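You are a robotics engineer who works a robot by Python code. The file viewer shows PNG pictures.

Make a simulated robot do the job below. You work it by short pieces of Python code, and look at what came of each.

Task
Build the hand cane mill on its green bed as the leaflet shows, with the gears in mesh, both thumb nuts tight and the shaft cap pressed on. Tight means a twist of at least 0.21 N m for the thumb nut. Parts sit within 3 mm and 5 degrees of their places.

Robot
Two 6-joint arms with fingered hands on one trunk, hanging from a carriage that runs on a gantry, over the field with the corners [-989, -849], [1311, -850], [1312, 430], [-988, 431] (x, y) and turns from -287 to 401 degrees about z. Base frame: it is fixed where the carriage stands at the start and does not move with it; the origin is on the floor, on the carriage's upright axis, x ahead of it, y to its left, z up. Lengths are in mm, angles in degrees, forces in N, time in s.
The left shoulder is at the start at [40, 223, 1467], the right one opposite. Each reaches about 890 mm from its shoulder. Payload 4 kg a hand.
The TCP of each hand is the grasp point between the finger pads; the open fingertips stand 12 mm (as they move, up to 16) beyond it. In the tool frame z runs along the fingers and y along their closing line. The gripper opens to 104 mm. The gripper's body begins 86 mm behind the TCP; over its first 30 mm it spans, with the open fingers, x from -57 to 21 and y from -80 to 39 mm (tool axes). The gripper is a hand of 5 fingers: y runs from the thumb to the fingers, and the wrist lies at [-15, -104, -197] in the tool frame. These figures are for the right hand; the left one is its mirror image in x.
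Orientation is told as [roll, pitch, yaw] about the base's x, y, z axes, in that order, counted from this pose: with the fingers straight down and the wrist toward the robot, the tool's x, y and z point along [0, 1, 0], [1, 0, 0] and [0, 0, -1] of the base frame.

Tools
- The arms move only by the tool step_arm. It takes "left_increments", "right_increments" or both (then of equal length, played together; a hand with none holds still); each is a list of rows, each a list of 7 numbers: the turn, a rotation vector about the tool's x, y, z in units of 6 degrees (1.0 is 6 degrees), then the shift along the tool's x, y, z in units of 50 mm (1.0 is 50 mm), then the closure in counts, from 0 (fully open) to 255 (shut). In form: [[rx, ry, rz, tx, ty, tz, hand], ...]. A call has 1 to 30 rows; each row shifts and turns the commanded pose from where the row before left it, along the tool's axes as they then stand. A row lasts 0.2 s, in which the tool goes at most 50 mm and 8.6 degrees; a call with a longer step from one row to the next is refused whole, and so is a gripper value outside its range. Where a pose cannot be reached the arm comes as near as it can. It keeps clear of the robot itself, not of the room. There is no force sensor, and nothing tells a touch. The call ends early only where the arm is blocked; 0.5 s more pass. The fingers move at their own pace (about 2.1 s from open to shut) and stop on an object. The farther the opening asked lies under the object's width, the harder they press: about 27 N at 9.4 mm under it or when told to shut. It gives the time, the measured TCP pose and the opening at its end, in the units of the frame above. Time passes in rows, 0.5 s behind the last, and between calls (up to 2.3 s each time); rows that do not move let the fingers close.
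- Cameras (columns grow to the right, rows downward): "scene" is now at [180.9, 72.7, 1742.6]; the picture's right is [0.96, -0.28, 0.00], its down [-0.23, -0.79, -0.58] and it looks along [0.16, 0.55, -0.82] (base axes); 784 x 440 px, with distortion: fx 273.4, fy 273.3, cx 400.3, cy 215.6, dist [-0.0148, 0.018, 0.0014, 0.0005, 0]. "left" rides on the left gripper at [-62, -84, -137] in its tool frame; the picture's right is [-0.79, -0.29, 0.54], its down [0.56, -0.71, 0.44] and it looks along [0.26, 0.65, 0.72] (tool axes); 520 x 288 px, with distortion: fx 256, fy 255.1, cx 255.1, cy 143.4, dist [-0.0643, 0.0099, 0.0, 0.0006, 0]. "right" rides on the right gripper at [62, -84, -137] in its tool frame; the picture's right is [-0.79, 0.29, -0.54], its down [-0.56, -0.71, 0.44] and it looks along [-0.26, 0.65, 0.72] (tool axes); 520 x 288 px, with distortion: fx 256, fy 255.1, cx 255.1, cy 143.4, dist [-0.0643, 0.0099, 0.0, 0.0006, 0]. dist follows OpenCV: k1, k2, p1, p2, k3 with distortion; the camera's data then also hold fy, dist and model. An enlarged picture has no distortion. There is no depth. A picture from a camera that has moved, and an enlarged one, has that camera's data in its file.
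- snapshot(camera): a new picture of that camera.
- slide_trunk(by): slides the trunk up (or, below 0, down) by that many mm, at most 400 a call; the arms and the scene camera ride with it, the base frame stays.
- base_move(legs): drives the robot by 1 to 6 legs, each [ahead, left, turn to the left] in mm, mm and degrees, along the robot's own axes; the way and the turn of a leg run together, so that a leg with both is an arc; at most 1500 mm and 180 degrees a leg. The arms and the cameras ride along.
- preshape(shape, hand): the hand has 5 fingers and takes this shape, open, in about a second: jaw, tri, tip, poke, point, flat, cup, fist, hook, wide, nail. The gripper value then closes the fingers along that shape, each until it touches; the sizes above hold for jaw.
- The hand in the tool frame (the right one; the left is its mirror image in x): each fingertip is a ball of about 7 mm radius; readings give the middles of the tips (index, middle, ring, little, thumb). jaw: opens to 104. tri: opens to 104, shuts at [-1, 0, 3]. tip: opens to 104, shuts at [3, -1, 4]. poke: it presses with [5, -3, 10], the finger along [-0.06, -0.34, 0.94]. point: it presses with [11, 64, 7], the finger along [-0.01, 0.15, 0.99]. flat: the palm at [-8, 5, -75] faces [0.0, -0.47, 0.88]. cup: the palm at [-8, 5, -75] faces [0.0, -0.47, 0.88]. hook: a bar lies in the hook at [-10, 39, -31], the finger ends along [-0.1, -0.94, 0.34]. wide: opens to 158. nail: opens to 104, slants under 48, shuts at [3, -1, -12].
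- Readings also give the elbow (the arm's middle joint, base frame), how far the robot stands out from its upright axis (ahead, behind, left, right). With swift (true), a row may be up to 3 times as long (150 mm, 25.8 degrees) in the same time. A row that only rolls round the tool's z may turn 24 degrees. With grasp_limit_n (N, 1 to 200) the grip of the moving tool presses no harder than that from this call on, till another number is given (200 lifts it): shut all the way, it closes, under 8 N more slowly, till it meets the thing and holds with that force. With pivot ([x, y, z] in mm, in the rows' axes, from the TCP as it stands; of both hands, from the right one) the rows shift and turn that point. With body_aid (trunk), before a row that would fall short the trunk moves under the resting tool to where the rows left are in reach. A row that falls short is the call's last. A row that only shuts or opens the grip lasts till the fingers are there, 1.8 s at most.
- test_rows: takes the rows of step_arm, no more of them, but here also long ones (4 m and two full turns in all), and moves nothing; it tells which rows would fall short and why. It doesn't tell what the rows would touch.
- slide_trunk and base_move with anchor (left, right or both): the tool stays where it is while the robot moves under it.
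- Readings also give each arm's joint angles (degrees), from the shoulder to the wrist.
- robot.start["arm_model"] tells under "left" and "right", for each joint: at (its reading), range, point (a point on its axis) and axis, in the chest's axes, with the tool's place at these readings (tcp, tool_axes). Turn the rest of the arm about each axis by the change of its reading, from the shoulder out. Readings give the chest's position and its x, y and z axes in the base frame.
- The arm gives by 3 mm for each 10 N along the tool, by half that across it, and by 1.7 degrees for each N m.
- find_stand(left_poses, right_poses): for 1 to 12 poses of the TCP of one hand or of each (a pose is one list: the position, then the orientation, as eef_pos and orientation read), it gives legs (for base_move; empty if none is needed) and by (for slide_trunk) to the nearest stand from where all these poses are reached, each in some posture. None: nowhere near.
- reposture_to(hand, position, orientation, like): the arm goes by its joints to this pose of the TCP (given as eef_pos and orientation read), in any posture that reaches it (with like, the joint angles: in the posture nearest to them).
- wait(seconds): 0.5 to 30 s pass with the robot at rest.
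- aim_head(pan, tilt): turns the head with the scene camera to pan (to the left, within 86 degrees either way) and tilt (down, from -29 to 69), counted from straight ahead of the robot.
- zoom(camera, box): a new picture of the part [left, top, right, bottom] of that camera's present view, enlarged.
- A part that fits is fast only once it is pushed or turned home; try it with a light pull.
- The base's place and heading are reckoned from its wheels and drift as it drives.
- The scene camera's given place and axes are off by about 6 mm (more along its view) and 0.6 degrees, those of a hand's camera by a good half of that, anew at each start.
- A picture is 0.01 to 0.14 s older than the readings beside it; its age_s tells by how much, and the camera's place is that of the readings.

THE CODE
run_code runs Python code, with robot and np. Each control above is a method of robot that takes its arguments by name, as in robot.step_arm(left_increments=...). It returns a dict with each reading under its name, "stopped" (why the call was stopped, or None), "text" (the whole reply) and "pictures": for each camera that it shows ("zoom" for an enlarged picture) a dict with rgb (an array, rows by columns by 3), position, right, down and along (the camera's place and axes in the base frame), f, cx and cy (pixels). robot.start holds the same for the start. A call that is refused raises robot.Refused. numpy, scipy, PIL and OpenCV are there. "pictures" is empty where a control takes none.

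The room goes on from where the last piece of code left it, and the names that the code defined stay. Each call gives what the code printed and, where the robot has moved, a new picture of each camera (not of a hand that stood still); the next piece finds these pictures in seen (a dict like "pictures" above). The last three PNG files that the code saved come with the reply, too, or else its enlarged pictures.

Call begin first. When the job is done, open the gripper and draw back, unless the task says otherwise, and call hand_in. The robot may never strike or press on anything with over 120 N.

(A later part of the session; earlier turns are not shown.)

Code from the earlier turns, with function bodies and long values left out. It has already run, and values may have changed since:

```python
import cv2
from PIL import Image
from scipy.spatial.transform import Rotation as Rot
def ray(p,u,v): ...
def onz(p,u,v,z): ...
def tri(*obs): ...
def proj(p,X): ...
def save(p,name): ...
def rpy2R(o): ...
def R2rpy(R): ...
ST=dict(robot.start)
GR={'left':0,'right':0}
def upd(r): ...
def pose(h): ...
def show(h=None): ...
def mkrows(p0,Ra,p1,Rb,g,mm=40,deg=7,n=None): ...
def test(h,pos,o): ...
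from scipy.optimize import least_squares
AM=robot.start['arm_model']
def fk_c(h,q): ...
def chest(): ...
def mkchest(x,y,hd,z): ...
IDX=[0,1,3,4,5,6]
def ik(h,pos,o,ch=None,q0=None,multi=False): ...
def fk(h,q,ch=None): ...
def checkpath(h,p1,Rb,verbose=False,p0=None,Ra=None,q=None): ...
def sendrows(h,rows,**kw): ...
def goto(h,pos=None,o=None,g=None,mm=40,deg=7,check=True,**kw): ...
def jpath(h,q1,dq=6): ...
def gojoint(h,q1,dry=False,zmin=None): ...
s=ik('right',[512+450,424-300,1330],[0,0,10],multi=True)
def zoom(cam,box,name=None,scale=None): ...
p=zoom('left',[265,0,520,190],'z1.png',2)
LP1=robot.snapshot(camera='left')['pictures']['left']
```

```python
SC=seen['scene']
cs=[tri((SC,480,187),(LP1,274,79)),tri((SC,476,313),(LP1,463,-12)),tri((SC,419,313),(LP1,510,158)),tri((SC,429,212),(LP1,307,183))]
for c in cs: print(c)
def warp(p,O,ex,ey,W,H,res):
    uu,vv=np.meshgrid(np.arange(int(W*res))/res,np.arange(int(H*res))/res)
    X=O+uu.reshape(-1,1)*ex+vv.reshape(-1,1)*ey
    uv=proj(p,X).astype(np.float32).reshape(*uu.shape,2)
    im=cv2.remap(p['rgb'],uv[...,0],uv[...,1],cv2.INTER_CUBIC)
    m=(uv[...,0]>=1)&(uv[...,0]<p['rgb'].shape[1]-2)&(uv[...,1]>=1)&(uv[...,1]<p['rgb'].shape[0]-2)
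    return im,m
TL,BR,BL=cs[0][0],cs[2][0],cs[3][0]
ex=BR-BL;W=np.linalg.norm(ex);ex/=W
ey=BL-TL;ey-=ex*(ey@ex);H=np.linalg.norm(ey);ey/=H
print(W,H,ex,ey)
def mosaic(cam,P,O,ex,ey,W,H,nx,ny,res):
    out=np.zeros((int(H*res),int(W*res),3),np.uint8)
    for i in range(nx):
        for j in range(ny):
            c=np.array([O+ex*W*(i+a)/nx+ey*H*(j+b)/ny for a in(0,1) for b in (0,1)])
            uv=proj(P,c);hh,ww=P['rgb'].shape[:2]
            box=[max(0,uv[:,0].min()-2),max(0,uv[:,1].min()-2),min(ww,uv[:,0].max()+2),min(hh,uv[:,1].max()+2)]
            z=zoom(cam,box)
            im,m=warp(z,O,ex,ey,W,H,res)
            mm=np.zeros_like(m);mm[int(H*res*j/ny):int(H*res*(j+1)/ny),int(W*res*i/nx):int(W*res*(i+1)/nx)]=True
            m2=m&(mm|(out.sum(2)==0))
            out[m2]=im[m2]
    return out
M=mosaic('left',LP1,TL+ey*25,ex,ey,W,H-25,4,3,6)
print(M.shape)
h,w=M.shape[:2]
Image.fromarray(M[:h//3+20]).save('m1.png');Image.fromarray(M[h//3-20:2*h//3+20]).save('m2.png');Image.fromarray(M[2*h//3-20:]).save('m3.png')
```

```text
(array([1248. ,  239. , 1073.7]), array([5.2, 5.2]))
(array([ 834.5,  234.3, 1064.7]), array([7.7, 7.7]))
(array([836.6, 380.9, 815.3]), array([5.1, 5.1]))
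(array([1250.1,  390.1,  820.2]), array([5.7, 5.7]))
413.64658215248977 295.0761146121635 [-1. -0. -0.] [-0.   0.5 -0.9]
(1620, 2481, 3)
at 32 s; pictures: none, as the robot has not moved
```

View /workdir/runs/start0/m1.png

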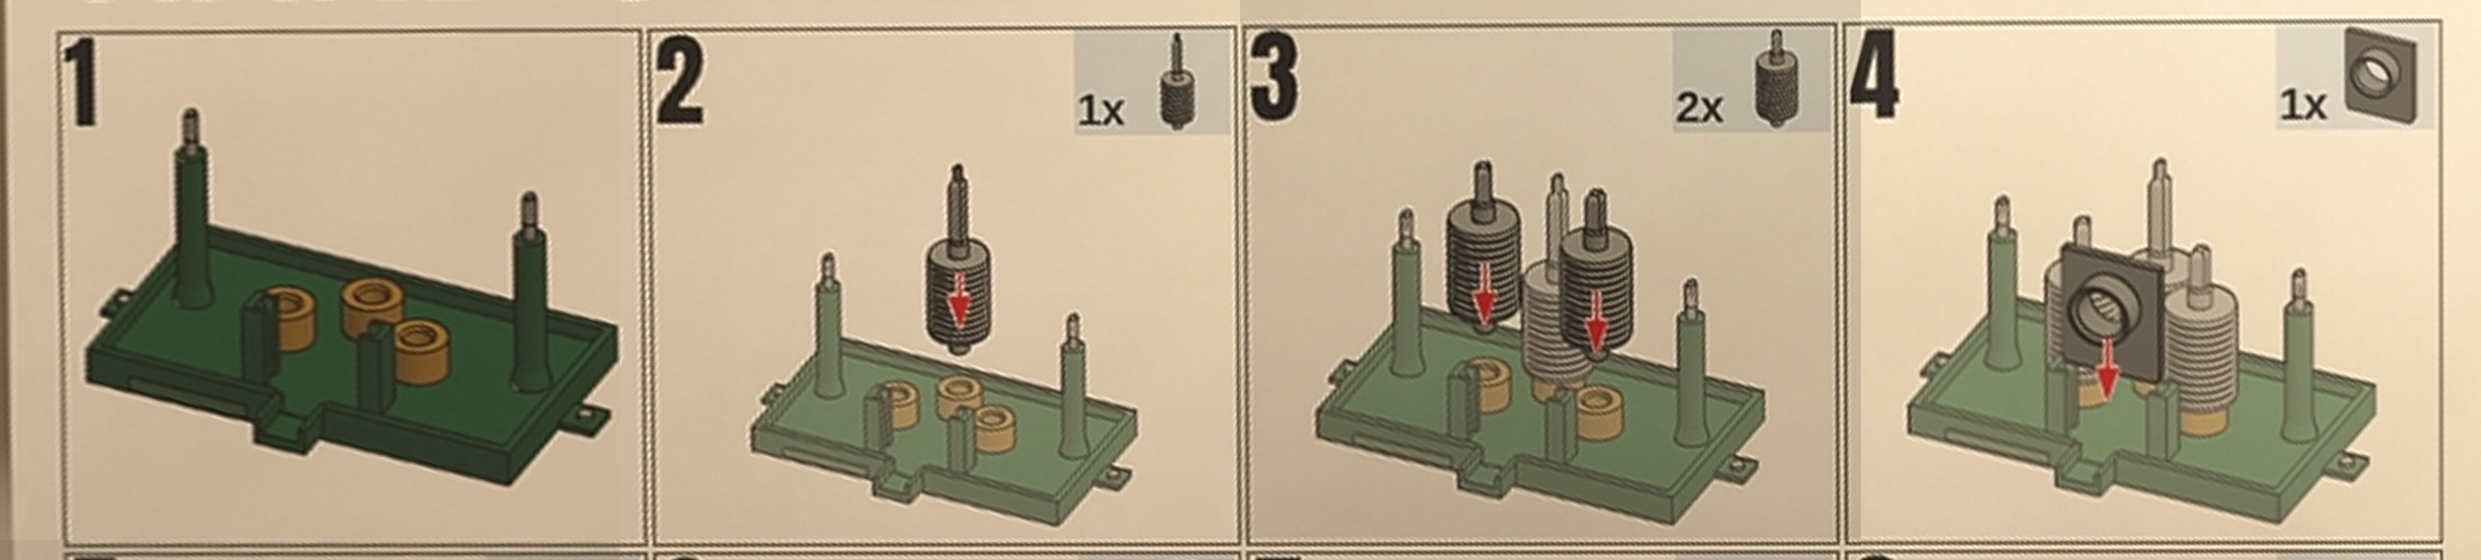

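View /workdir/runs/start0/m2.png

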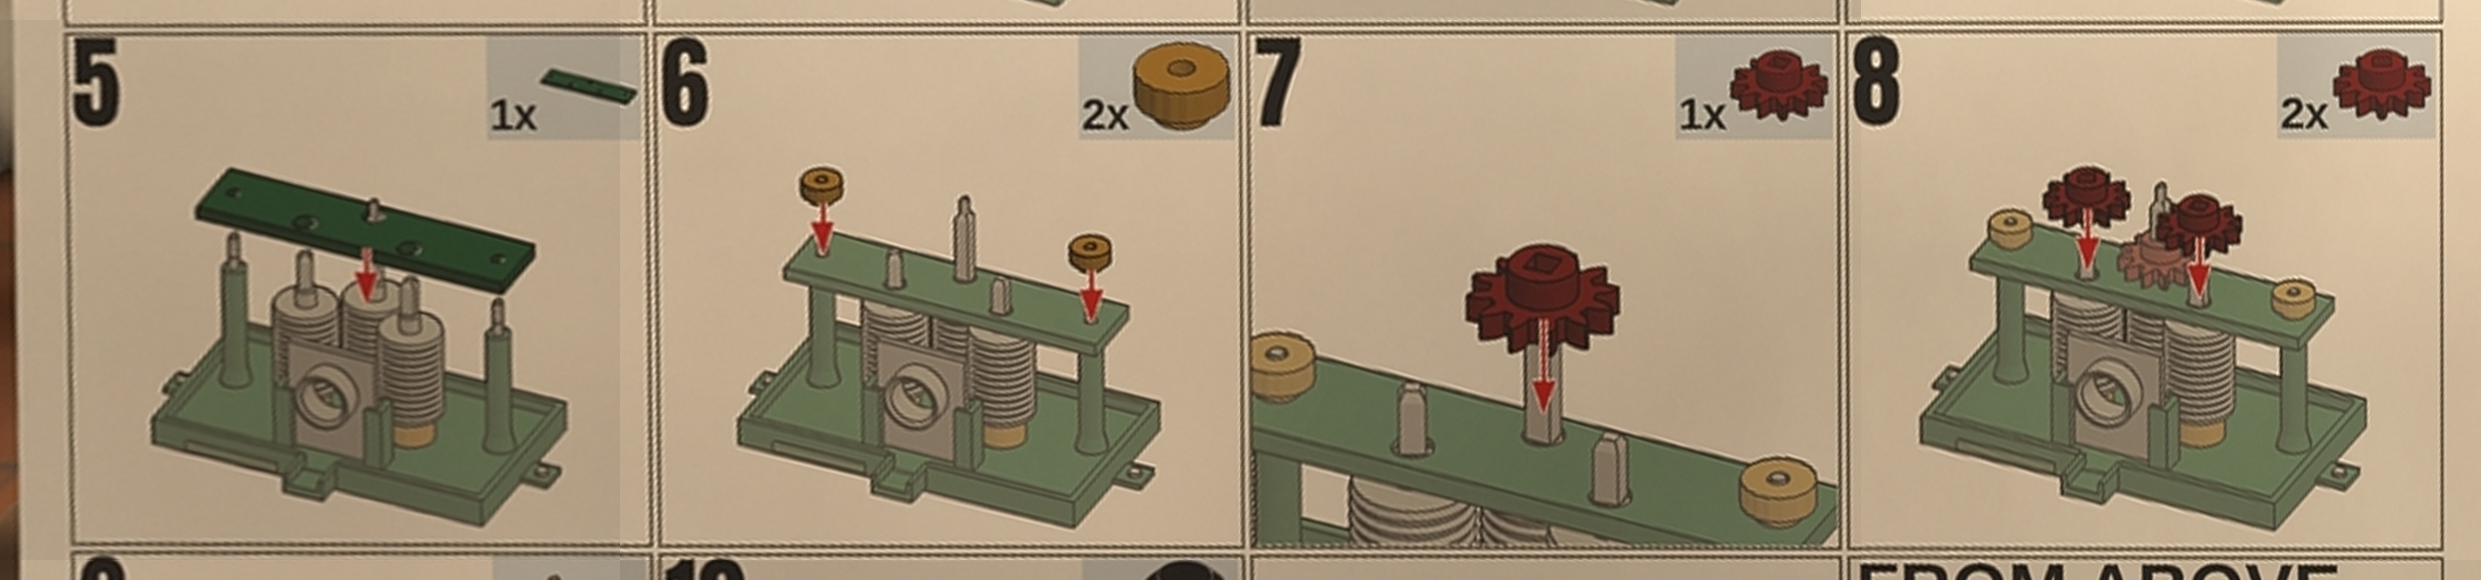

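View /workdir/runs/start0/m3.png

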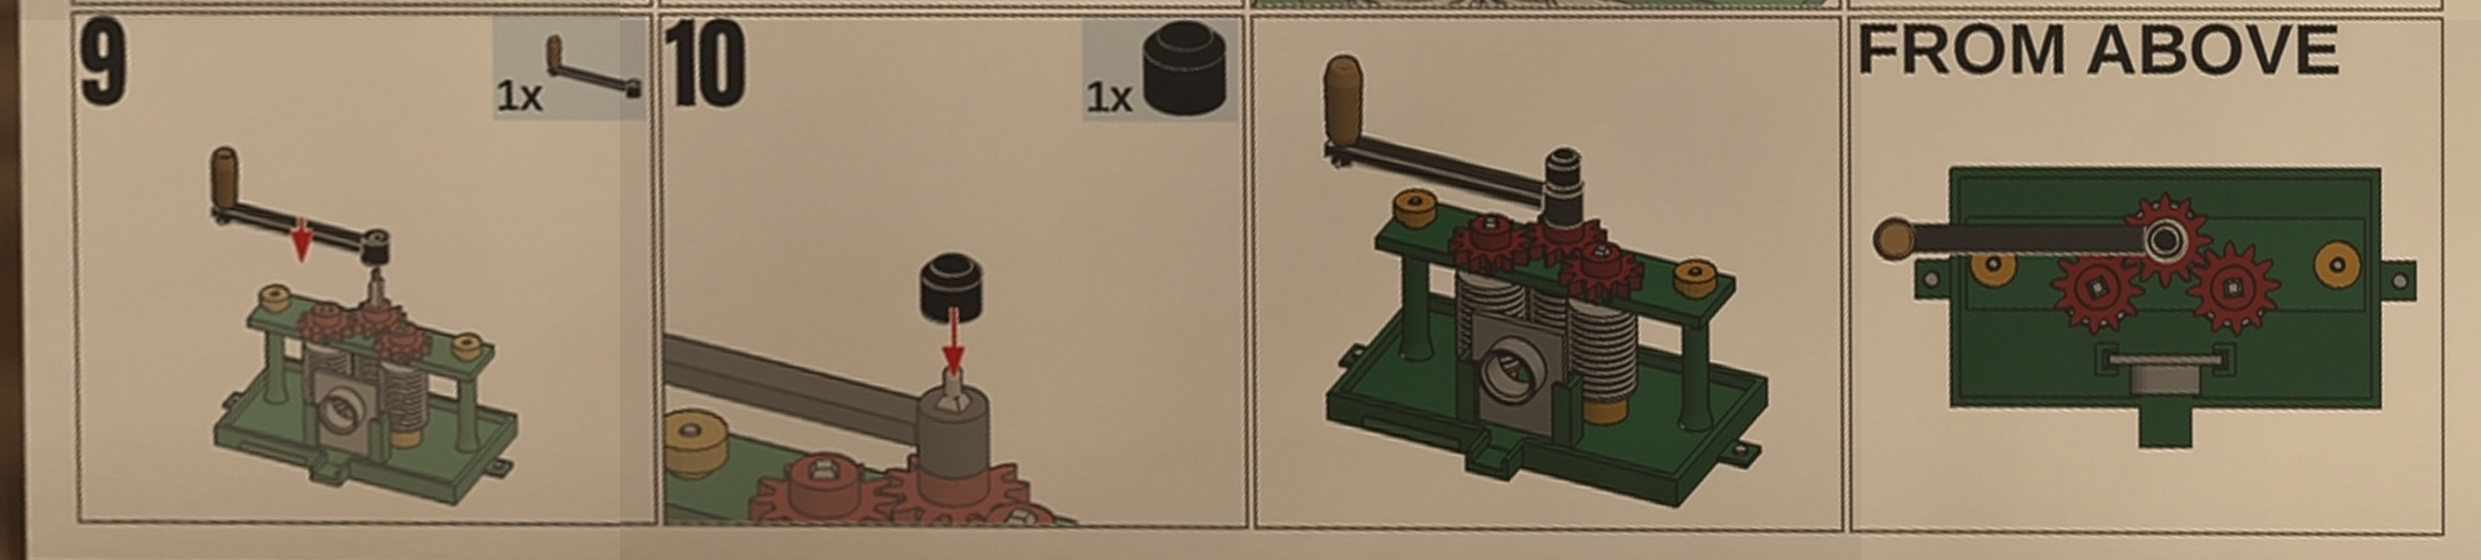

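```python
Image.fromarray(M).save('leaflet_full.png')
p1=zoom('scene',[310,255,450,365],'z1.png',1.6)
p2=zoom('scene',[335,185,435,265],'z2.png',1.6)
p3=zoom('scene',[290,335,450,440],'z3.png',1.6)
r=robot.aim_head(pan=10,tilt=65.5)
```

```text
at 33 s; pictures: scene, z1.png, z2.png, z3.png
```

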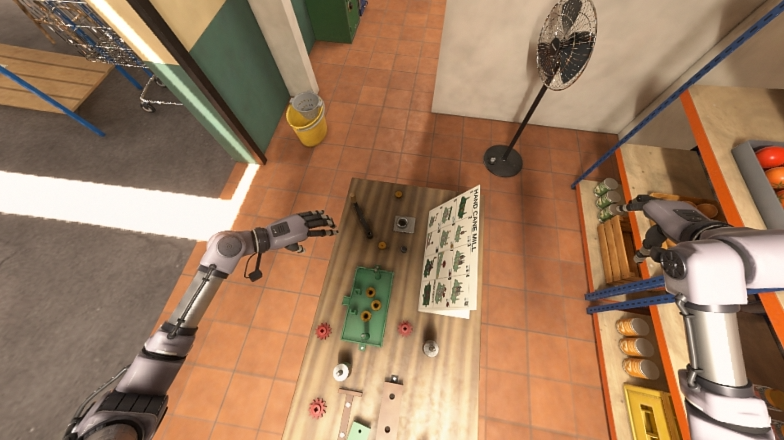

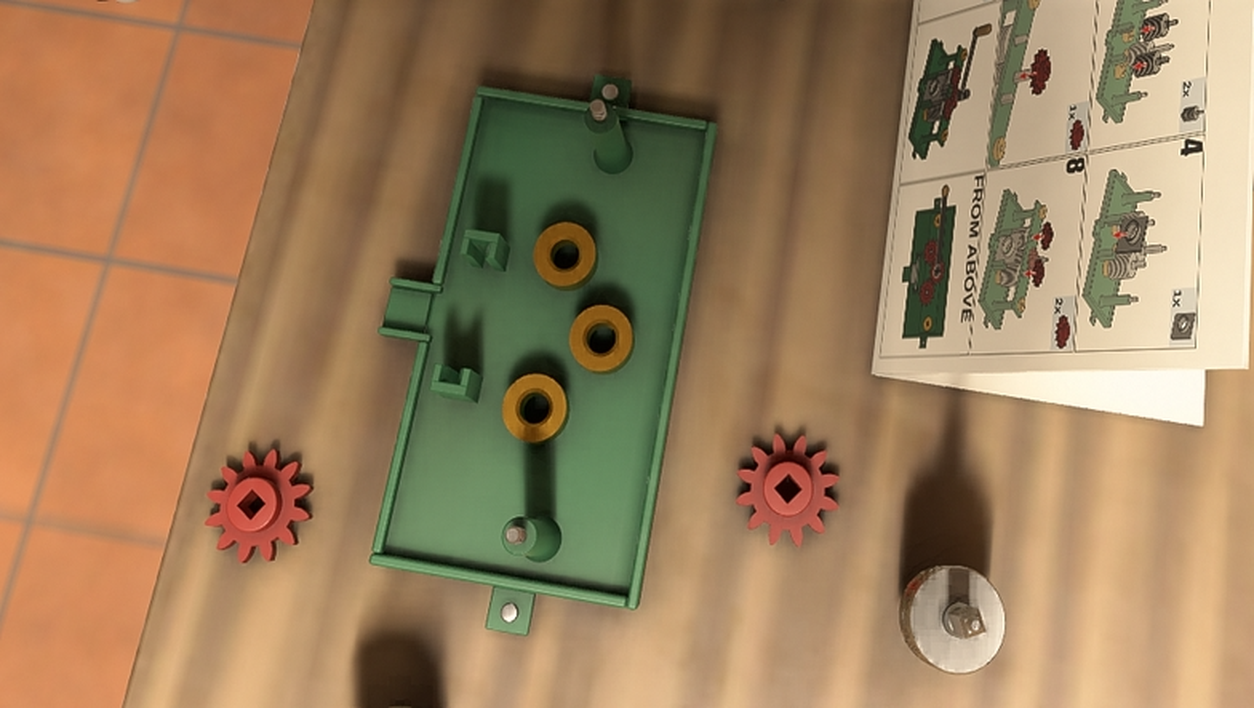

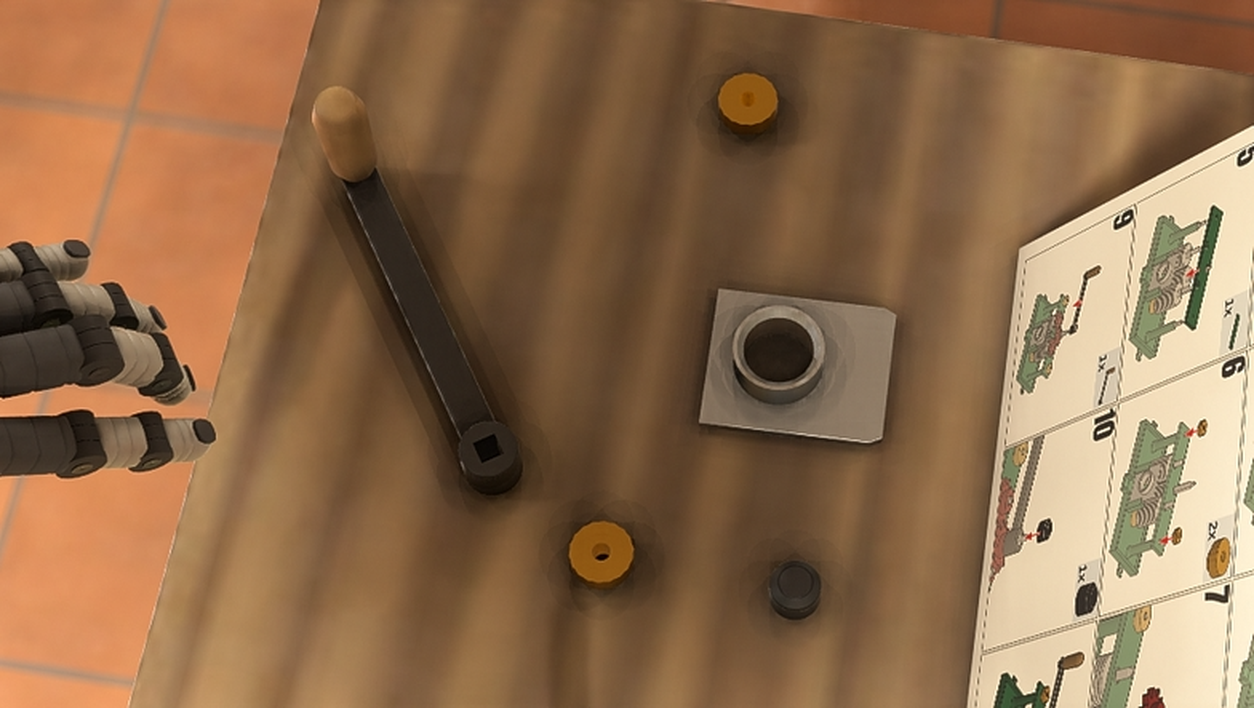

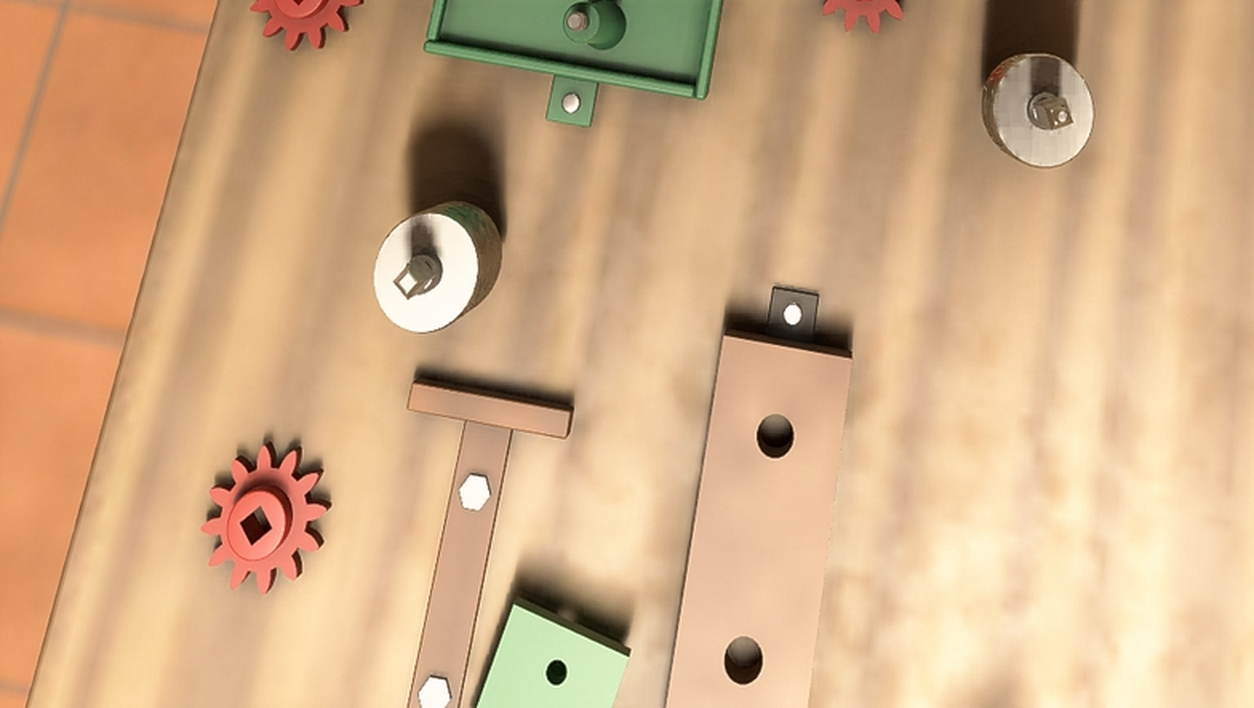

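```python
def yawrange(h,pos,ch,pitch=0,roll=0,hd=90):
    q0={'left':[10,40,0,100,20,-70,10],'right':[10,40,0,100,20,-70,10]}[h]
    def RR(y): return Rot.from_euler('z',hd+y,degrees=True).as_matrix()@rpy2R([roll,pitch,0])
    sg=1 if h=='right' else -1
    s0=ik(h,pos,RR(sg*20),ch,q0)
    if s0['e']>1: return None
    res=[]
    for d in(-1,1):
        q=s0['q'];y=sg*20
        while abs(y)<200:
            s=ik(h,pos,RR(y+d*10),ch,q)
            if s['e']>1 or s['mg']<3 or np.abs(s['q']-q).max()>40: break
            y+=d*10;q=s['q']
        res.append(y)
    return res,s0['q'].round(),s0['elb'].round()
for (x,y,z) in [(780,130,1466),(780,130,1550),(780,200,1550),(780,50,1466)]:
    ch=mkchest(x,y,90,z);print('stance',x,y,z)
    for h,pos in [('left',[820,575,920]),('left',[820,575,1020]),('right',[820,575,1020]),('left',[715,575,970]),('right',[925,575,970]),('left',[725,330,900]),('right',[1053,563,830])]:
        print('  ',h,pos,yawrange(h,pos,ch))
```

```text
stance 780 130 1466
   left [820, 575, 920] None
   left [820, 575, 1020] None
   right [820, 575, 1020] None
   left [715, 575, 970] None
   right [925, 575, 970] ([20, 100], array([ -4., -19.,   0., 109.,  -3., -70., -27.]), array([ 892.,  178., 1139.]))
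   left [725, 330, 900] None
   right [1053, 563, 830] ([-160, 140], array([ -5.,   6.,   0.,  86.,  22., -47., -28.]), array([1038.,  173., 1122.]))
stance 780 130 1550
   left [820, 575, 920] None
   left [820, 575, 1020] None
   right [820, 575, 1020] None
   left [715, 575, 970] None
   right [925, 575, 970] ([0, 180], array([ -4., -15.,   0.,  94.,   1., -55., -26.]), array([ 917.,  175., 1216.]))
   left [725, 330, 900] None
   right [1053, 563, 830] ([-90, 70], array([  3.,   5.,   0.,  62.,  31., -33., -40.]), array([1032.,  217., 1209.]))
stance 780 200 1550
   left [820, 575, 920] None
   left [820, 575, 1020] None
   right [820, 575, 1020] None
   left [715, 575, 970] None
   right [925, 575, 970] ([20, 120], array([-16., -17.,   0., 105.,   1., -55., -30.]), array([ 901.,  180., 1226.]))
   left [725, 330, 900] None
   right [1053, 563, 830] ([-140, 120], array([ -9.,   5.,   0.,  75.,  30., -33., -38.]), array([1036.,  215., 1207.]))
stance 780 50 1466
   left [820, 575, 920] None
   left [820, 575, 1020] None
   right [820, 575, 1020] None
   left [715, 575, 970] None
   right [925, 575, 970] ([10, 150], array([  9., -15.,   0.,  94.,  -1., -68., -22.]), array([ 916.,  172., 1142.]))
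   left [725, 330, 900] None
   right [1053, 563, 830] ([-100, 80], array([ 10.,   5.,   0.,  70.,  23., -46., -30.]), array([1032.,  178., 1133.]))
at 33 s; pictures: none, as the robot has not moved
```

```python
import time,math
def rodr(a,t):
    x,y,z=a;c=math.cos(t);s=math.sin(t);C=1-c
    return np.array([[c+x*x*C,x*y*C-z*s,x*z*C+y*s],[y*x*C+z*s,c+y*y*C,y*z*C-x*s],[z*x*C-y*s,z*y*C+x*s,c+z*z*C]])
MM={h:dict(ax=[np.array(a)/max(np.linalg.norm(a),1e-9) for a in AM[h]['axis']],pt=[np.array(a) for a in AM[h]['point']],at=AM[h]['at'],tcp=np.array(AM[h]['tcp']),ta=Rot.from_matrix(np.array(AM[h]['tool_axes']).T).as_matrix(),rg=np.array(AM[h]['range'])) for h in AM}
def fk_c(h,q):
    m=MM[h];R=np.eye(3);t=np.zeros(3);pts=np.zeros((7,3));axs=np.zeros((7,3))
    for i in range(7):
        a=m['ax'][i];p=m['pt'][i]
        pts[i]=R@p+t;axs[i]=R@a
        if i==2: continue
        R=R@rodr(a,math.radians(q[i]-m['at'][i]));t=pts[i]-R@p
    return R@m['tcp']+t,R@m['ta'],pts,axs
def logR(R):
    v=np.array([R[2,1]-R[1,2],R[0,2]-R[2,0],R[1,0]-R[0,1]])/2;s=np.linalg.norm(v);c=(np.trace(R)-1)/2
    if s<1e-6: return v if c>0 else Rot.from_matrix(R).as_rotvec()
    return v/s*math.atan2(s,c)
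def ik1(h,pc,Rc,q):
    rg=MM[h]['rg'];q=np.clip(np.array(q,float),rg[:,0],rg[:,1])
    for it in range(40):
        p,R,pts,axs=fk_c(h,q)
        e=np.r_[pc-p,logR(Rc@R.T)*200];en=np.linalg.norm(e)
        if en<0.05: break
        J=np.vstack([np.cross(axs,p-pts).T,axs.T*200])[:,IDX]
        d=np.linalg.solve(J.T@J+np.eye(6)*(en*1.0+1),J.T@e)
        d=np.degrees(d);d*=min(1,25/np.abs(d).max())
        q[IDX]+=d;q=np.clip(q,rg[:,0],rg[:,1])
    J=np.vstack([np.cross(axs,p-pts).T,axs.T*200])[:,IDX]
    return q,en,pts,np.linalg.svd(J,compute_uv=False)[-1]
def ik(h,pos,o,ch=None,q0=None,multi=False):
    cp,cR=chest() if ch is None else ch
    Rb=rpy2R(o) if np.ndim(o)==1 else o
    pc=cR.T@(np.array(pos,float)-cp);Rc=cR.T@Rb
    rg=MM[h]['rg']
    starts=[np.array(ST[h+'_joint angles'] if q0 is None else q0)]
    if multi:
        rs=np.random.RandomState(0);starts+=[rg[:,0]+rs.rand(7)*(rg[:,1]-rg[:,0]) for _ in range(multi if multi>1 else 20)]
    out=[]
    for s in starts:
        q,e,pts,sv=ik1(h,pc,Rc,s)
        mg=np.min(np.minimum(q-rg[:,0],rg[:,1]-q)[IDX]);pts=pts@cR.T+cp
        if not any(np.abs(q-o_['q']).max()<3 for o_ in out): out.append(dict(q=q,e=round(e,1),mg=round(mg,1),sv=round(sv),elb=pts[3],wr=pts[5]))
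    if not multi: return out[0]
    return sorted([o_ for o_ in out if o_['e']<1],key=lambda d:-d['mg'])
def Rz(a): return Rot.from_euler('z',a,degrees=True).as_matrix()
def yawrange(h,pos,ch,y0=40,pitch=0,roll=0,hd=0,q0=[10,30,0,100,20,-70,-20]):
    sg=1 if h=='right' else -1
    def RR(y): return Rz(hd+sg*y)@rpy2R([roll,pitch,0])
    s0=ik(h,pos,RR(y0),ch,q0)
    if s0['e']>1: return None
    res=[]
    for d in(-1,1):
        q=s0['q'];y=y0
        while abs(y)<200:
            s=ik(h,pos,RR(y+d*10),ch,q)
            if s['e']>1 or s['mg']<3 or np.abs(s['q']-q).max()>30: break
            y+=d*10;q=s['q']
        res.append(y)
    return res
t=time.time()
ch=mkchest(0,0,0,0)
for dz in(-640,-560,-480):
    print('dz',dz)
    for fx in (200,300,400,500):
        print(fx,[ (fy,yawrange('right',[fx,fy,dz],ch)) for fy in (0,-100,-150,-200,-250,-300,-400)])
print(time.time()-t)
```

```text
dz -640
200 [(0, None), (-100, [40, 140]), (-150, [10, 170]), (-200, [-40, 140]), (-250, [-160, 140]), (-300, [-160, 150]), (-400, [-170, 160])]
300 [(0, None), (-100, [40, 160]), (-150, [10, 170]), (-200, [-40, 150]), (-250, [-160, 140]), (-300, [-160, 150]), (-400, [-170, 160])]
400 [(0, None), (-100, [20, 180]), (-150, [-20, 180]), (-200, [-150, 170]), (-250, [-160, 170]), (-300, [-160, 160]), (-400, [-170, 110])]
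500 [(0, [40, 40]), (-100, [-10, 100]), (-150, [-90, 100]), (-200, [-100, 90]), (-250, [-100, 90]), (-300, [-110, 80]), (-400, [-100, 50])]
dz -560
200 [(0, None), (-100, None), (-150, [30, 110]), (-200, [0, 110]), (-250, [-30, 120]), (-300, [-140, 130]), (-400, [-130, 140])]
300 [(0, None), (-100, None), (-150, [30, 110]), (-200, [0, 110]), (-250, [-50, 110]), (-300, [-130, 120]), (-400, [-130, 130])]
400 [(0, None), (-100, [40, 120]), (-150, [10, 120]), (-200, [-20, 110]), (-250, [-130, 110]), (-300, [-130, 120]), (-400, [-140, 120])]
500 [(0, None), (-100, [20, 140]), (-150, [-10, 140]), (-200, [-140, 140]), (-250, [-150, 130]), (-300, [-150, 120]), (-400, [-140, 90])]
dz -480
200 [(0, None), (-100, None), (-150, [40, 40]), (-200, [40, 40]), (-250, [-10, 120]), (-300, [-50, 130]), (-400, None)]
300 [(0, None), (-100, None), (-150, [40, 90]), (-200, [10, 100]), (-250, [-20, 110]), (-300, [-110, 110]), (-400, [-110, 120])]
400 [(0, None), (-100, None), (-150, [30, 90]), (-200, [0, 90]), (-250, [-40, 100]), (-300, [-110, 100]), (-400, [-110, 110])]
500 [(0, None), (-100, [40, 110]), (-150, [10, 110]), (-200, [-20, 100]), (-250, [-120, 100]), (-300, [-120, 100]), (-400, [-130, 110])]
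4.795290231704712
at 33 s; pictures: none, as the robot has not moved
```

```python
QH=np.array([5,35,0,118,30,-80,0.])
print(fk('left',QH)[0],R2rpy(fk('left',QH)[1]))
r=gojoint('left',QH,zmin=1130);r=gojoint('right',QH,zmin=1250);show()
def drive(x,y,hd=None,sep=True):
    bx,by,bh=ST['robot x, y, heading']
    if hd is None: hd=bh
    d=Rz(-bh)@np.array([x-bx,y-by,0]);legs=[]
    if np.linalg.norm(d)>2: legs.append([float(d[0]),float(d[1]),0])
    if abs(hd-bh)>0.7: legs.append([0,0,float(hd-bh)])
    if legs: r=upd(robot.base_move(legs=legs))
    print('base',ST['robot x, y, heading'],'chest',ST['chest position'])
assert ST['left_eef_pos'][2]>1250
drive(700,300,90)
drive(1070,170,90)
r=upd(robot.aim_head(pan=35,tilt=66))
```

```text
[1010.6  822.4 1273.3] [  8.9  -0.7 -13.8]
left [1010.0, 823.2, 1272.0] [8.8, -1.0, -13.7] w 103.8 q [4.5, 35.2, 0.0, 118.0, 30.0, -79.2, 0.3] elb [609.8, 844.5, 1339.0]
right [998.9, 14.2, 1274.8] [-9.0, -0.8, 12.2] w 103.9 q [4.4, 35.6, 0.0, 118.6, 30.2, -79.6, 0.6] elb [598.0, 2.1, 1338.9]
base [511.7, 422.0, -0.6] chest [511.7, 424.8, 1616.2] t 36.9
base [700.0, 306.4, 87.2] chest [701.6, 302.2, 1615.8]
base [1073.7, 165.0, 89.9] chest [1071.2, 167.9, 1618.0]
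at 47 s; pictures: scene, right, left
```

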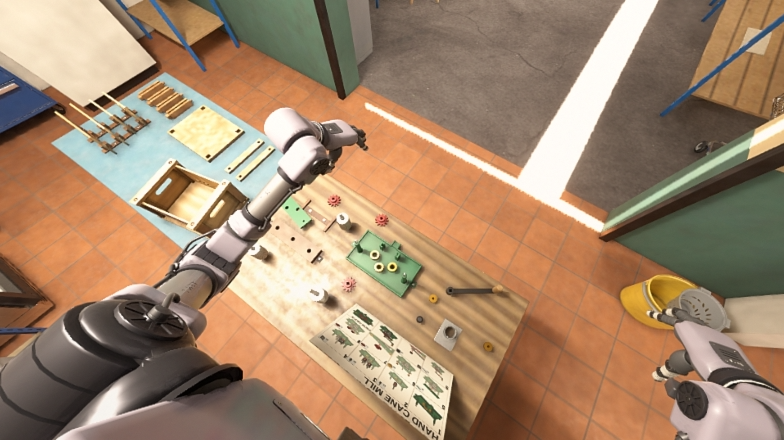

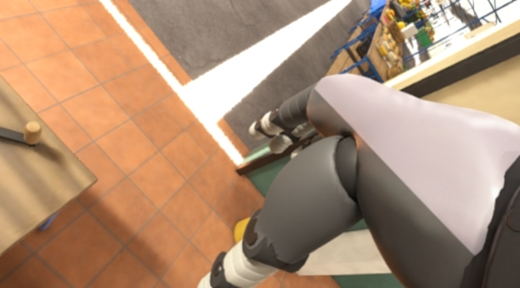

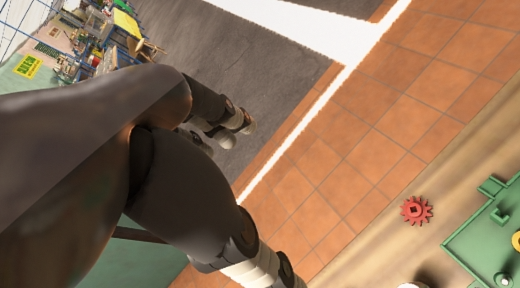

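```python
r=upd(robot.slide_trunk(by=-60))
CORR={c:np.zeros(6) for c in('left','right','scene')}   # rotvec(rad), shift(mm) in the unzoomed camera's axes
FR={}
def camframe(p):
    R=np.array([p['right'],p['down'],p['along']],float).T
    u,s,vt=np.linalg.svd(R);return np.array(p['position'],float),u@vt
def corrected(raw,cam,fr,c=None):
    c=CORR[cam] if c is None else c
    o,R=fr;D=R@Rot.from_rotvec(c[:3]).as_matrix()@R.T
    p=dict(raw);o2,R2=camframe(raw);R2=D@R2
    p['position']=o2+R@c[3:];p['right'],p['down'],p['along']=R2.T
    p['raw']=raw;p['cam']=cam;p['fr']=fr
    return p
def shot(cam):
    r=robot.snapshot(camera=cam);raw=r['pictures'][cam]
    upd(r);FR[cam]=(camframe(raw),raw)
    p=corrected(raw,cam,FR[cam][0])
    if cam!='scene': p['tool']=pose(cam)
    return p
def zoom(cam,box,name=None,scale=None):
    raw=robot.zoom(camera=cam,box=[float(b) for b in box])['pictures']['zoom']
    p=corrected(raw,cam,FR[cam][0])
    if cam!='scene': p['tool']=pose(cam)
    if name: sv(p['rgb'],name,scale)
    return p
def sv(a,name,scale=None):
    im=Image.fromarray(a)
    if scale: im=im.resize((int(im.width*scale),int(im.height*scale)),Image.LANCZOS)
    im.save(name)
def zoomat(P,X,half,name=None,scale=None):
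    # zoom on 3D point X; half = half height of the view in mm
    X=np.array(X,float);u,v=proj(P,X)[0];H,W=P['rgb'].shape[:2]
    d=(X-P['position'])@P['along']
    hh=max(half*P['f']/d,H/12);hw=hh*W/H
    if not(0<u<W and 0<v<H) or d<0: return None
    hh=min(hh,v,H-v);hw=min(hw,u,W-u)
    if min(hh,hw)<5: return None
    return zoom(P['cam'],[u-hw,v-hh,u+hw,v+hh],name,scale)
CAMT={'left':(np.array([-62,-84,-137.]),np.array([[-0.79,-0.29,0.54],[0.56,-0.71,0.44],[0.26,0.65,0.72]]).T),
      'right':(np.array([62,-84,-137.]),np.array([[-0.79,0.29,-0.54],[-0.56,-0.71,0.44],[-0.26,0.65,0.72]]).T)}
def lookpose(h,X,dist,o,px=(110,0)):
    R=rpy2R(o) if np.ndim(o)==1 else o;c,Rc=CAMT[h]
    d=Rc@np.array([px[0]/256*(1 if h=='left' else -1),px[1]/256,1]);d/=np.linalg.norm(d)
    return np.array(X,float)-R@(c+d*dist),R
def ori(yaw,pitch=0,roll=0): return Rz(yaw)@rpy2R([roll,pitch,0])
S=shot('scene')
for uv in [(375,254),(378,267),(392,267)]: print(onz(S,*uv,840))
B0=np.array([820,575,840.])
p,R=lookpose('left',B0,330,ori(70));print(p,ik('left',p,R))
goto('left',p,R);show()
L=shot('left');z=zoomat(L,B0,70,'z1.png',2.4)
```

```text
[800.1 554.7 840. ]
[838.2 522.2 840. ]
[879.7 551.1 840. ]
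[713.5 533.9 991.2] {'q': array([-20. ,  25.7,   0. , 106.1,  34.6, -48.8, -17.3]), 'e': np.float64(0.0), 'mg': np.float64(37.9), 'sv': 79, 'elb': array([ 700.1,  130.3, 1256. ]), 'wr': array([ 663.7,  441. , 1188.4])}
goto err left [ 0.7  0.7 -2.4] 0.3
left [714.2, 534.6, 988.8] [0.2, 0.2, 70.2] w 103.8 q [-20.1, 25.2, 0.0, 106.3, 33.6, -49.1, -17.1] elb [700.3, 129.5, 1252.9]
right [1476.2, 659.7, 1214.9] [-8.9, -0.7, 102.9] w 103.9 q [4.7, 35.4, 0.0, 118.5, 30.1, -80.1, 0.5] elb [1495.2, 261.1, 1281.3]
base [1073.9, 165.0, 89.9] chest [1072.5, 167.3, 1557.7] t 49.8
at 50 s; pictures: scene, right, left, z1.png
```

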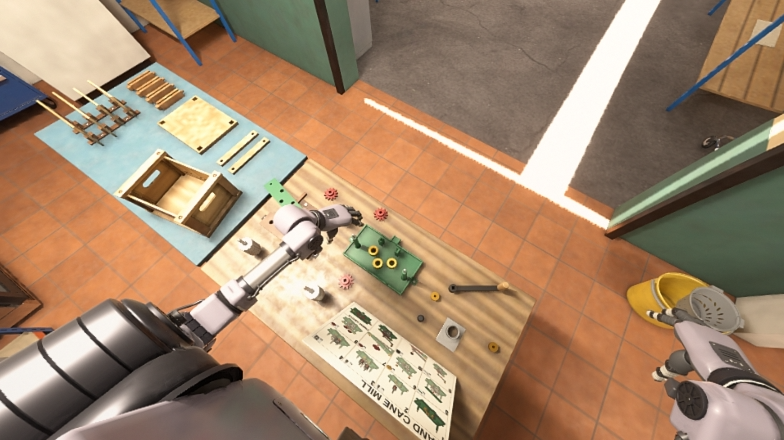

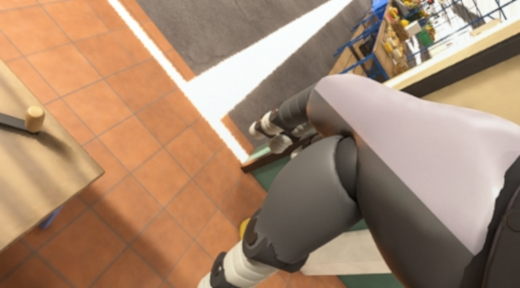

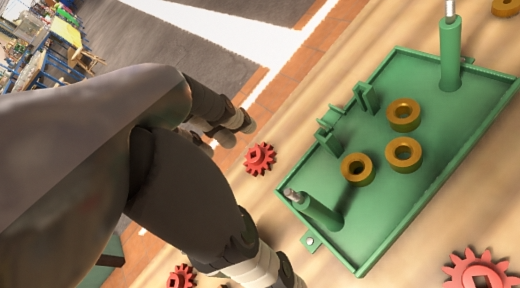

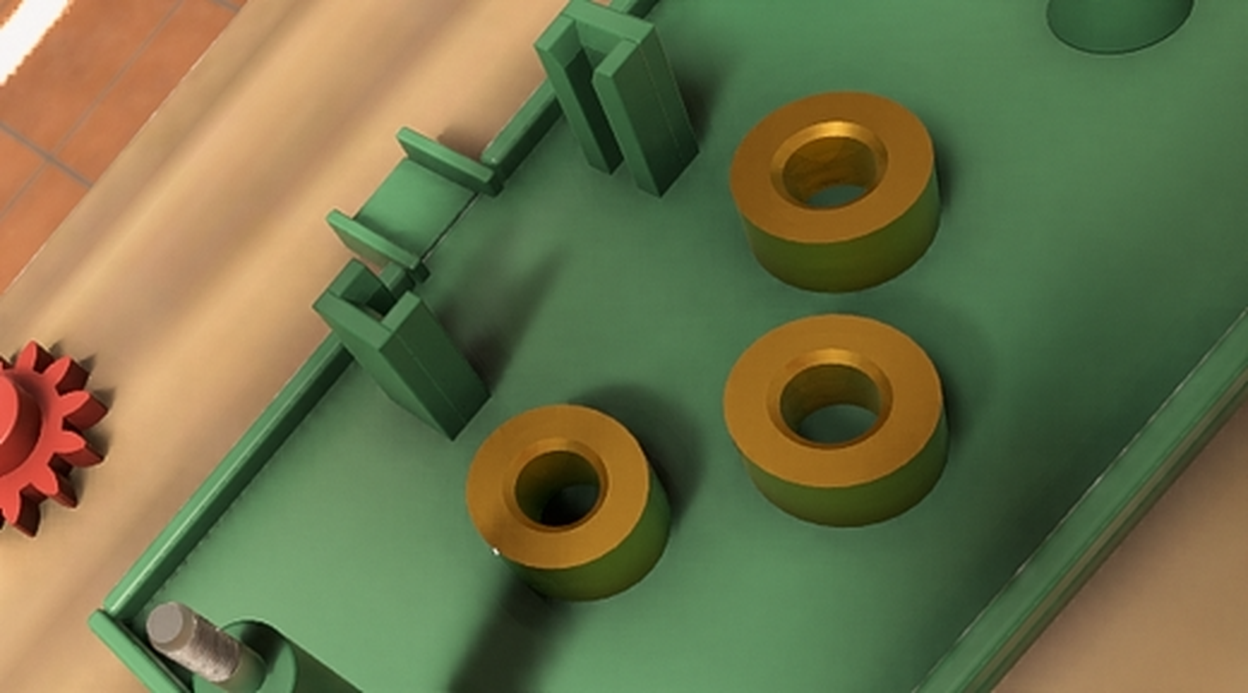

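```python
from scipy.ndimage import map_coordinates,gaussian_filter1d
def samp(p,X,img=None):
    uv=proj(p,X.reshape(-1,3));a=p['rgb'].astype(float) if img is None else img
    out=np.stack([map_coordinates(a[...,c],[uv[:,1],uv[:,0]],order=1,mode='constant',cval=np.nan) for c in range(3)],-1)
    return out.reshape(*X.shape[:-1],3)
def fitcirc(p,C,r,search=(4,2,1),freer=False,n=90,arc=None,feat=None,axes=None):
    C=np.array(C,float);th=np.linspace(0,2*np.pi,n,endpoint=False) if arc is None else np.radians(np.linspace(arc[0],arc[1],n))
    e1,e2=(np.array([1.,0,0]),np.array([0,1.,0])) if axes is None else axes
    U2=np.stack([np.cos(th),np.sin(th)],1);U=U2[:,:1]*e1+U2[:,1:]*e2
    for s in search:
        ds=np.linspace(-s-.6,s+.6,int((2*s+1.2)/0.08)+1)
        X=C+U[:,None,:]*(r+ds)[None,:,None]
        V=samp(p,X);bad=np.isnan(V).any((1,2));V=np.nan_to_num(V)
        G=gaussian_filter1d(V,2.5,axis=1,order=1,mode='nearest')
        G=np.linalg.norm(G,axis=2) if feat is None else np.maximum(G@np.array(feat,float),0)
        G[:,np.abs(ds)>s]=0
        k=G.argmax(1);g=G.max(1);d=ds[k];w=np.minimum(g/np.percentile(g,60),1)*(~bad)
        A=np.c_[U2,np.ones(n)] if freer else U2
        rr=least_squares(lambda x:(A@x-d)*w,np.zeros(A.shape[1]),loss='cauchy',f_scale=max(0.15,s*0.12))
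        C=C+rr.x[0]*e1+rr.x[1]*e2
        if freer: r+=rr.x[2]
        res=np.abs(A@rr.x-d)
    return C,r,float(np.mean((res<0.35)&(w>0.25)))
def circ(C,r,n=60):
    th=np.linspace(0,2*np.pi,n);return np.array(C,float)+r*np.stack([np.cos(th),np.sin(th),0*th],1)
def draw(p,lines=(),pts=(),name=None,scale=2,col=(0,255,255)):
    im=cv2.resize(p['rgb'],None,fx=scale,fy=scale,interpolation=cv2.INTER_CUBIC)
    for l in lines:
        uv=(proj(p,l)+.5)*scale-.5
        cv2.polylines(im,[np.round(uv*16).astype(np.int32)],False,col,1,cv2.LINE_AA,4)
    for X in pts:
        u,v=(proj(p,X)[0]+.5)*scale-.5;cv2.drawMarker(im,(int(round(u)),int(round(v))),(255,0,255),cv2.MARKER_CROSS,10,1)
    if name: sv(im,name)
    return im
def px(u,v,scale): return (u+.5)/scale-.5,(v+.5)/scale-.5
S=shot('scene');zs=zoomat(S,[838,545,840],60)
out=[]
for uvz,uvs in [((557,487),(373,250)),((833,400),(377,263)),((832,167),(392,263))]:
    X,e=tri((z,*px(*uvz,2.4)),(S,*uvs));print(X,e)
    a=fitcirc(z,onz(z,*px(*uvz,2.4),X[2]),16,freer=True);b=fitcirc(zs,onz(S,*uvs,X[2]),16,freer=True);print(a,b)
    out.append((a,b))
    print(tri((z,*proj(z,a[0])[0]),(zs,*proj(zs,b[0])[0])))
draw(z,[circ(a[0],a[1]) for a,b in out],name='z1.png');draw(zs,[circ(b[0],b[1]) for a,b in out],name='z2.png',scale=1.3)
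r=robot.wait(seconds=0.5)
```

```text
[787.9 560.  849. ] [1.3 1.3]
(array([788.5, 559.6, 849. ]), np.float64(17.588735629446926), 1.0) (array([787.7, 561. , 849. ]), np.float64(17.575738451551405), 0.9666666666666667)
(array([788.1, 560.3, 848.9]), array([0.8, 0.8]))
[829.2 529.3 851.5] [0.8 0.8]
(array([829.2, 529.3, 851.5]), np.float64(17.428572548497556), 1.0) (array([830. , 531.9, 851.5]), np.float64(17.541731310941074), 1.0)
(array([829.8, 531.3, 848.7]), array([1., 1.]))
[872.8 560.8 846.2] [1.3 1.3]
(array([873. , 560.4, 846.2]), np.float64(17.73222212341827), 0.9777777777777777) (array([870.4, 562.2, 846.2]), np.float64(17.640325653780007), 1.0)
(array([871.4, 560.5, 849. ]), array([1.3, 1.3]))
at 50 s; pictures: scene, z1.png, z2.png
```

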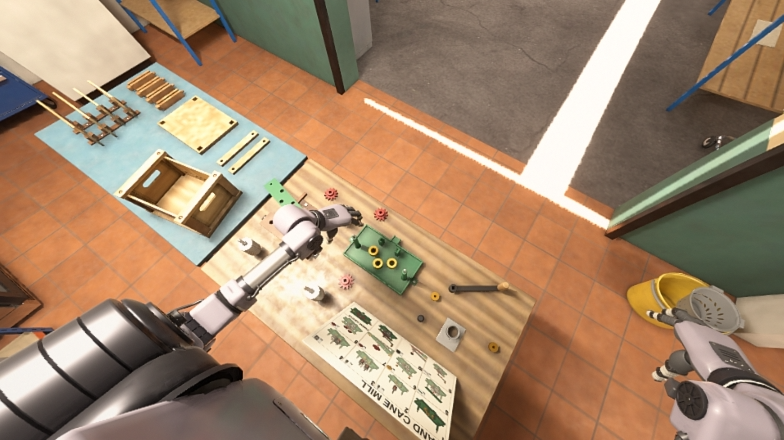

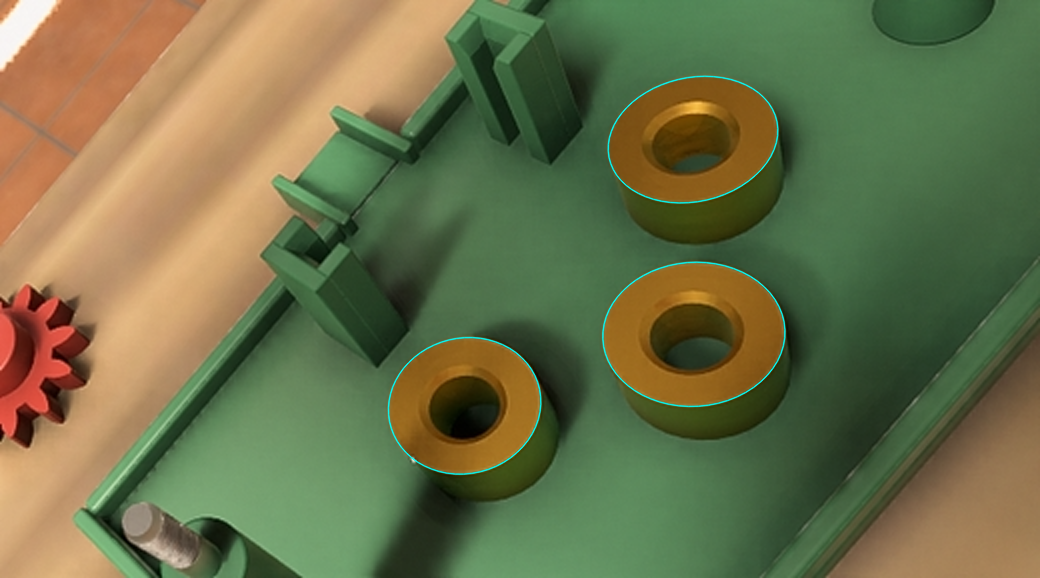

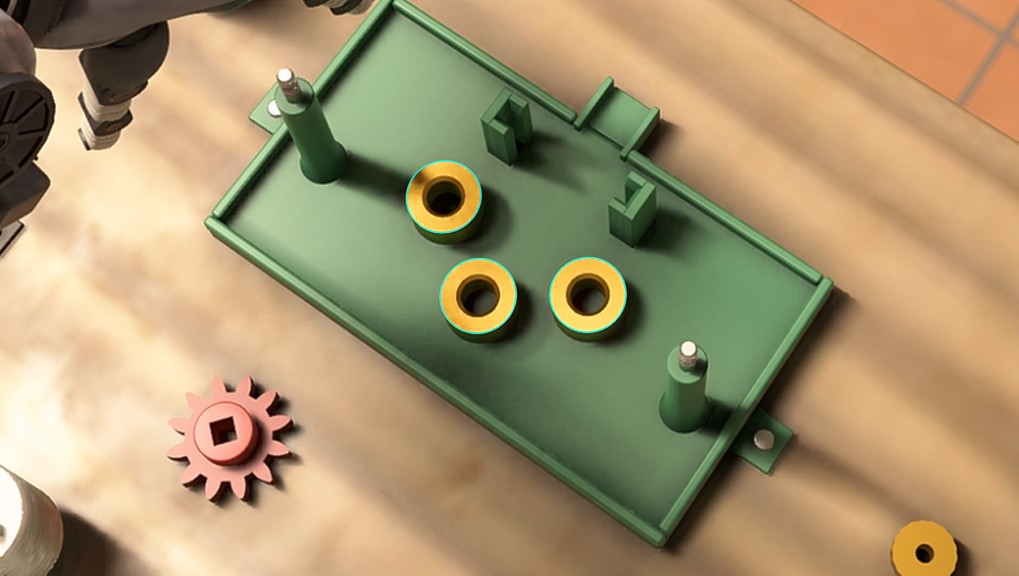

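```python
FE={'bL':[np.array([788.1,560.3,849]),17.6],'bK':[np.array([829.8,531.3,849]),17.6],'bR':[np.array([871.4,560.5,849]),17.6]}
for n,uv,zz,rr in [('g1',(346,282),838,13.5),('g2',(381,213.5),838,13.5),('g3',(331,193),838,13.5),('n1',(435.7,296.5),830,15.5),('n2',(494,347.5),830,15.5)]:
    X=onz(S,*uv,zz);zq=zoomat(S,X,40);c=fitcirc(zq,X,rr,freer=True);print(n,c);FE[n]=[c[0],c[1]]
OBS=[];VIEW=[0]
def collect(cam,names=None,search=(5,2.5,1)):
    P=shot(cam);VIEW[0]+=1;got=[]
    for n,(X,rr) in FE.items():
        if names and n not in names: continue
        u,v=proj(P,X)[0];H,W=P['rgb'].shape[:2]
        if not(18<u<W-18 and 18<v<H-18): continue
        if cam=='left' and u<265+max(0,v-200)*0.6: continue
        if cam=='right' and u>255-max(0,v-200)*0.6: continue
        zq=zoomat(P,X,32)
        if zq is None: continue
        c=fitcirc(zq,X,rr,search=search)
        if c[2]>0.7:
            raw={k:v for k,v in zq['raw'].items() if k!='rgb'}
            OBS.append(dict(cam=cam,view=VIEW[0],n=n,raw=raw,fr=zq['fr'],uv=proj(zq,c[0])[0]));got.append((n,(c[0]-X)[:2].round(1).tolist()))
    print(cam,VIEW[0],got)
collect('left');collect('scene')
B0=np.array([830,550,849.])
cands=[(70,0,0,330,(110,0)),(40,0,0,330,(150,-60)),(20,0,0,380,(80,-80)),(60,20,0,330,(150,60)),(100,20,0,330,(100,-40)),(130,15,0,330,(170,0)),(160,10,0,340,(120,50)),(110,-15,0,400,(200,80)),(80,0,15,400,(60,-80)),(50,-10,-15,420,(180,-20))]
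for yw,pt,rl,d,pp in cands:
    p,R=lookpose('left',B0,d,ori(yw,pt,rl),pp);s=ik('left',p,R);print(yw,p,s['e'],s['mg'],s['elb'],s['wr'])
```

```text
g1 (array([778.2, 416.5, 838. ]), np.float64(13.066273499496775), 0.37777777777777777)
g2 (array([720.3, 698.2, 838. ]), np.float64(12.654856404835101), 0.4111111111111111)
g3 (array([498.1, 654.7, 838. ]), np.float64(13.294204385785793), 0.5666666666666667)
n1 (array([1061.1,  555.1,  830. ]), np.float64(14.504439940044955), 0.9777777777777777)
n2 (array([1303.4,  527.9,  830. ]), np.float64(14.527427402603173), 0.9333333333333333)
left 1 [('bL', [1.8, -2.4]), ('bK', [1.5, -2.6]), ('bR', [1.5, -2.9])]
scene 2 [('bL', [-0.0, 0.6]), ('bK', [0.2, 0.8]), ('bR', [-0.3, 0.9]), ('n1', [0.1, 0.0]), ('n2', [0.1, 0.0])]
70 [ 723.5  508.9 1000.2] 0.0 32.7 [ 697.6  104.3 1265.1] [ 673.7  416.  1197.4]
40 [656.5 607.  972.2] 0.0 49.9 [ 671.1  262.8 1267.1] [ 566.9  551.4 1169.5]
20 [614.  597.1 972.5] 0.0 35.3 [ 659.9  316.6 1290.3] [ 510.7  575.5 1169.8]
60 [ 788.3  641.7 1019.9] 0.0 27.1 [ 825.   311.7 1229.2] [ 760.   622.7 1240.9]
100 [ 739.2  469.8 1004.8] 0.0 30.2 [ 768.9  122.1 1232.8] [ 729.8  437.1 1225.8]
130 [ 726.2  464.2 1013.7] 0.0 28.8 [ 787.9  103.1 1234.2] [ 746.8  416.4 1231.2]
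160 [ 806.1  492.4 1034.8] 0.0 7.5 [ 941.5  152.  1229.4] [ 865.5  454.9 1247.2]
110 [ 734.5  468.2 1100.4] 0.0 16.1 [ 804.5    8.1 1279.2] [ 772.4  320.3 1263.9]
80 [730.6 349.5 996.8] 0.0 13.5 [ 782.7  -41.7 1328. ] [ 748.5  240.4 1191.2]
50 [ 577.8  609.1 1005.3] 0.0 38.6 [ 628.7  335.7 1325. ] [ 440.6  547.7 1171. ]
at 50 s; pictures: 084_zoom.png, 085_zoom.png, 086_zoom.png
```

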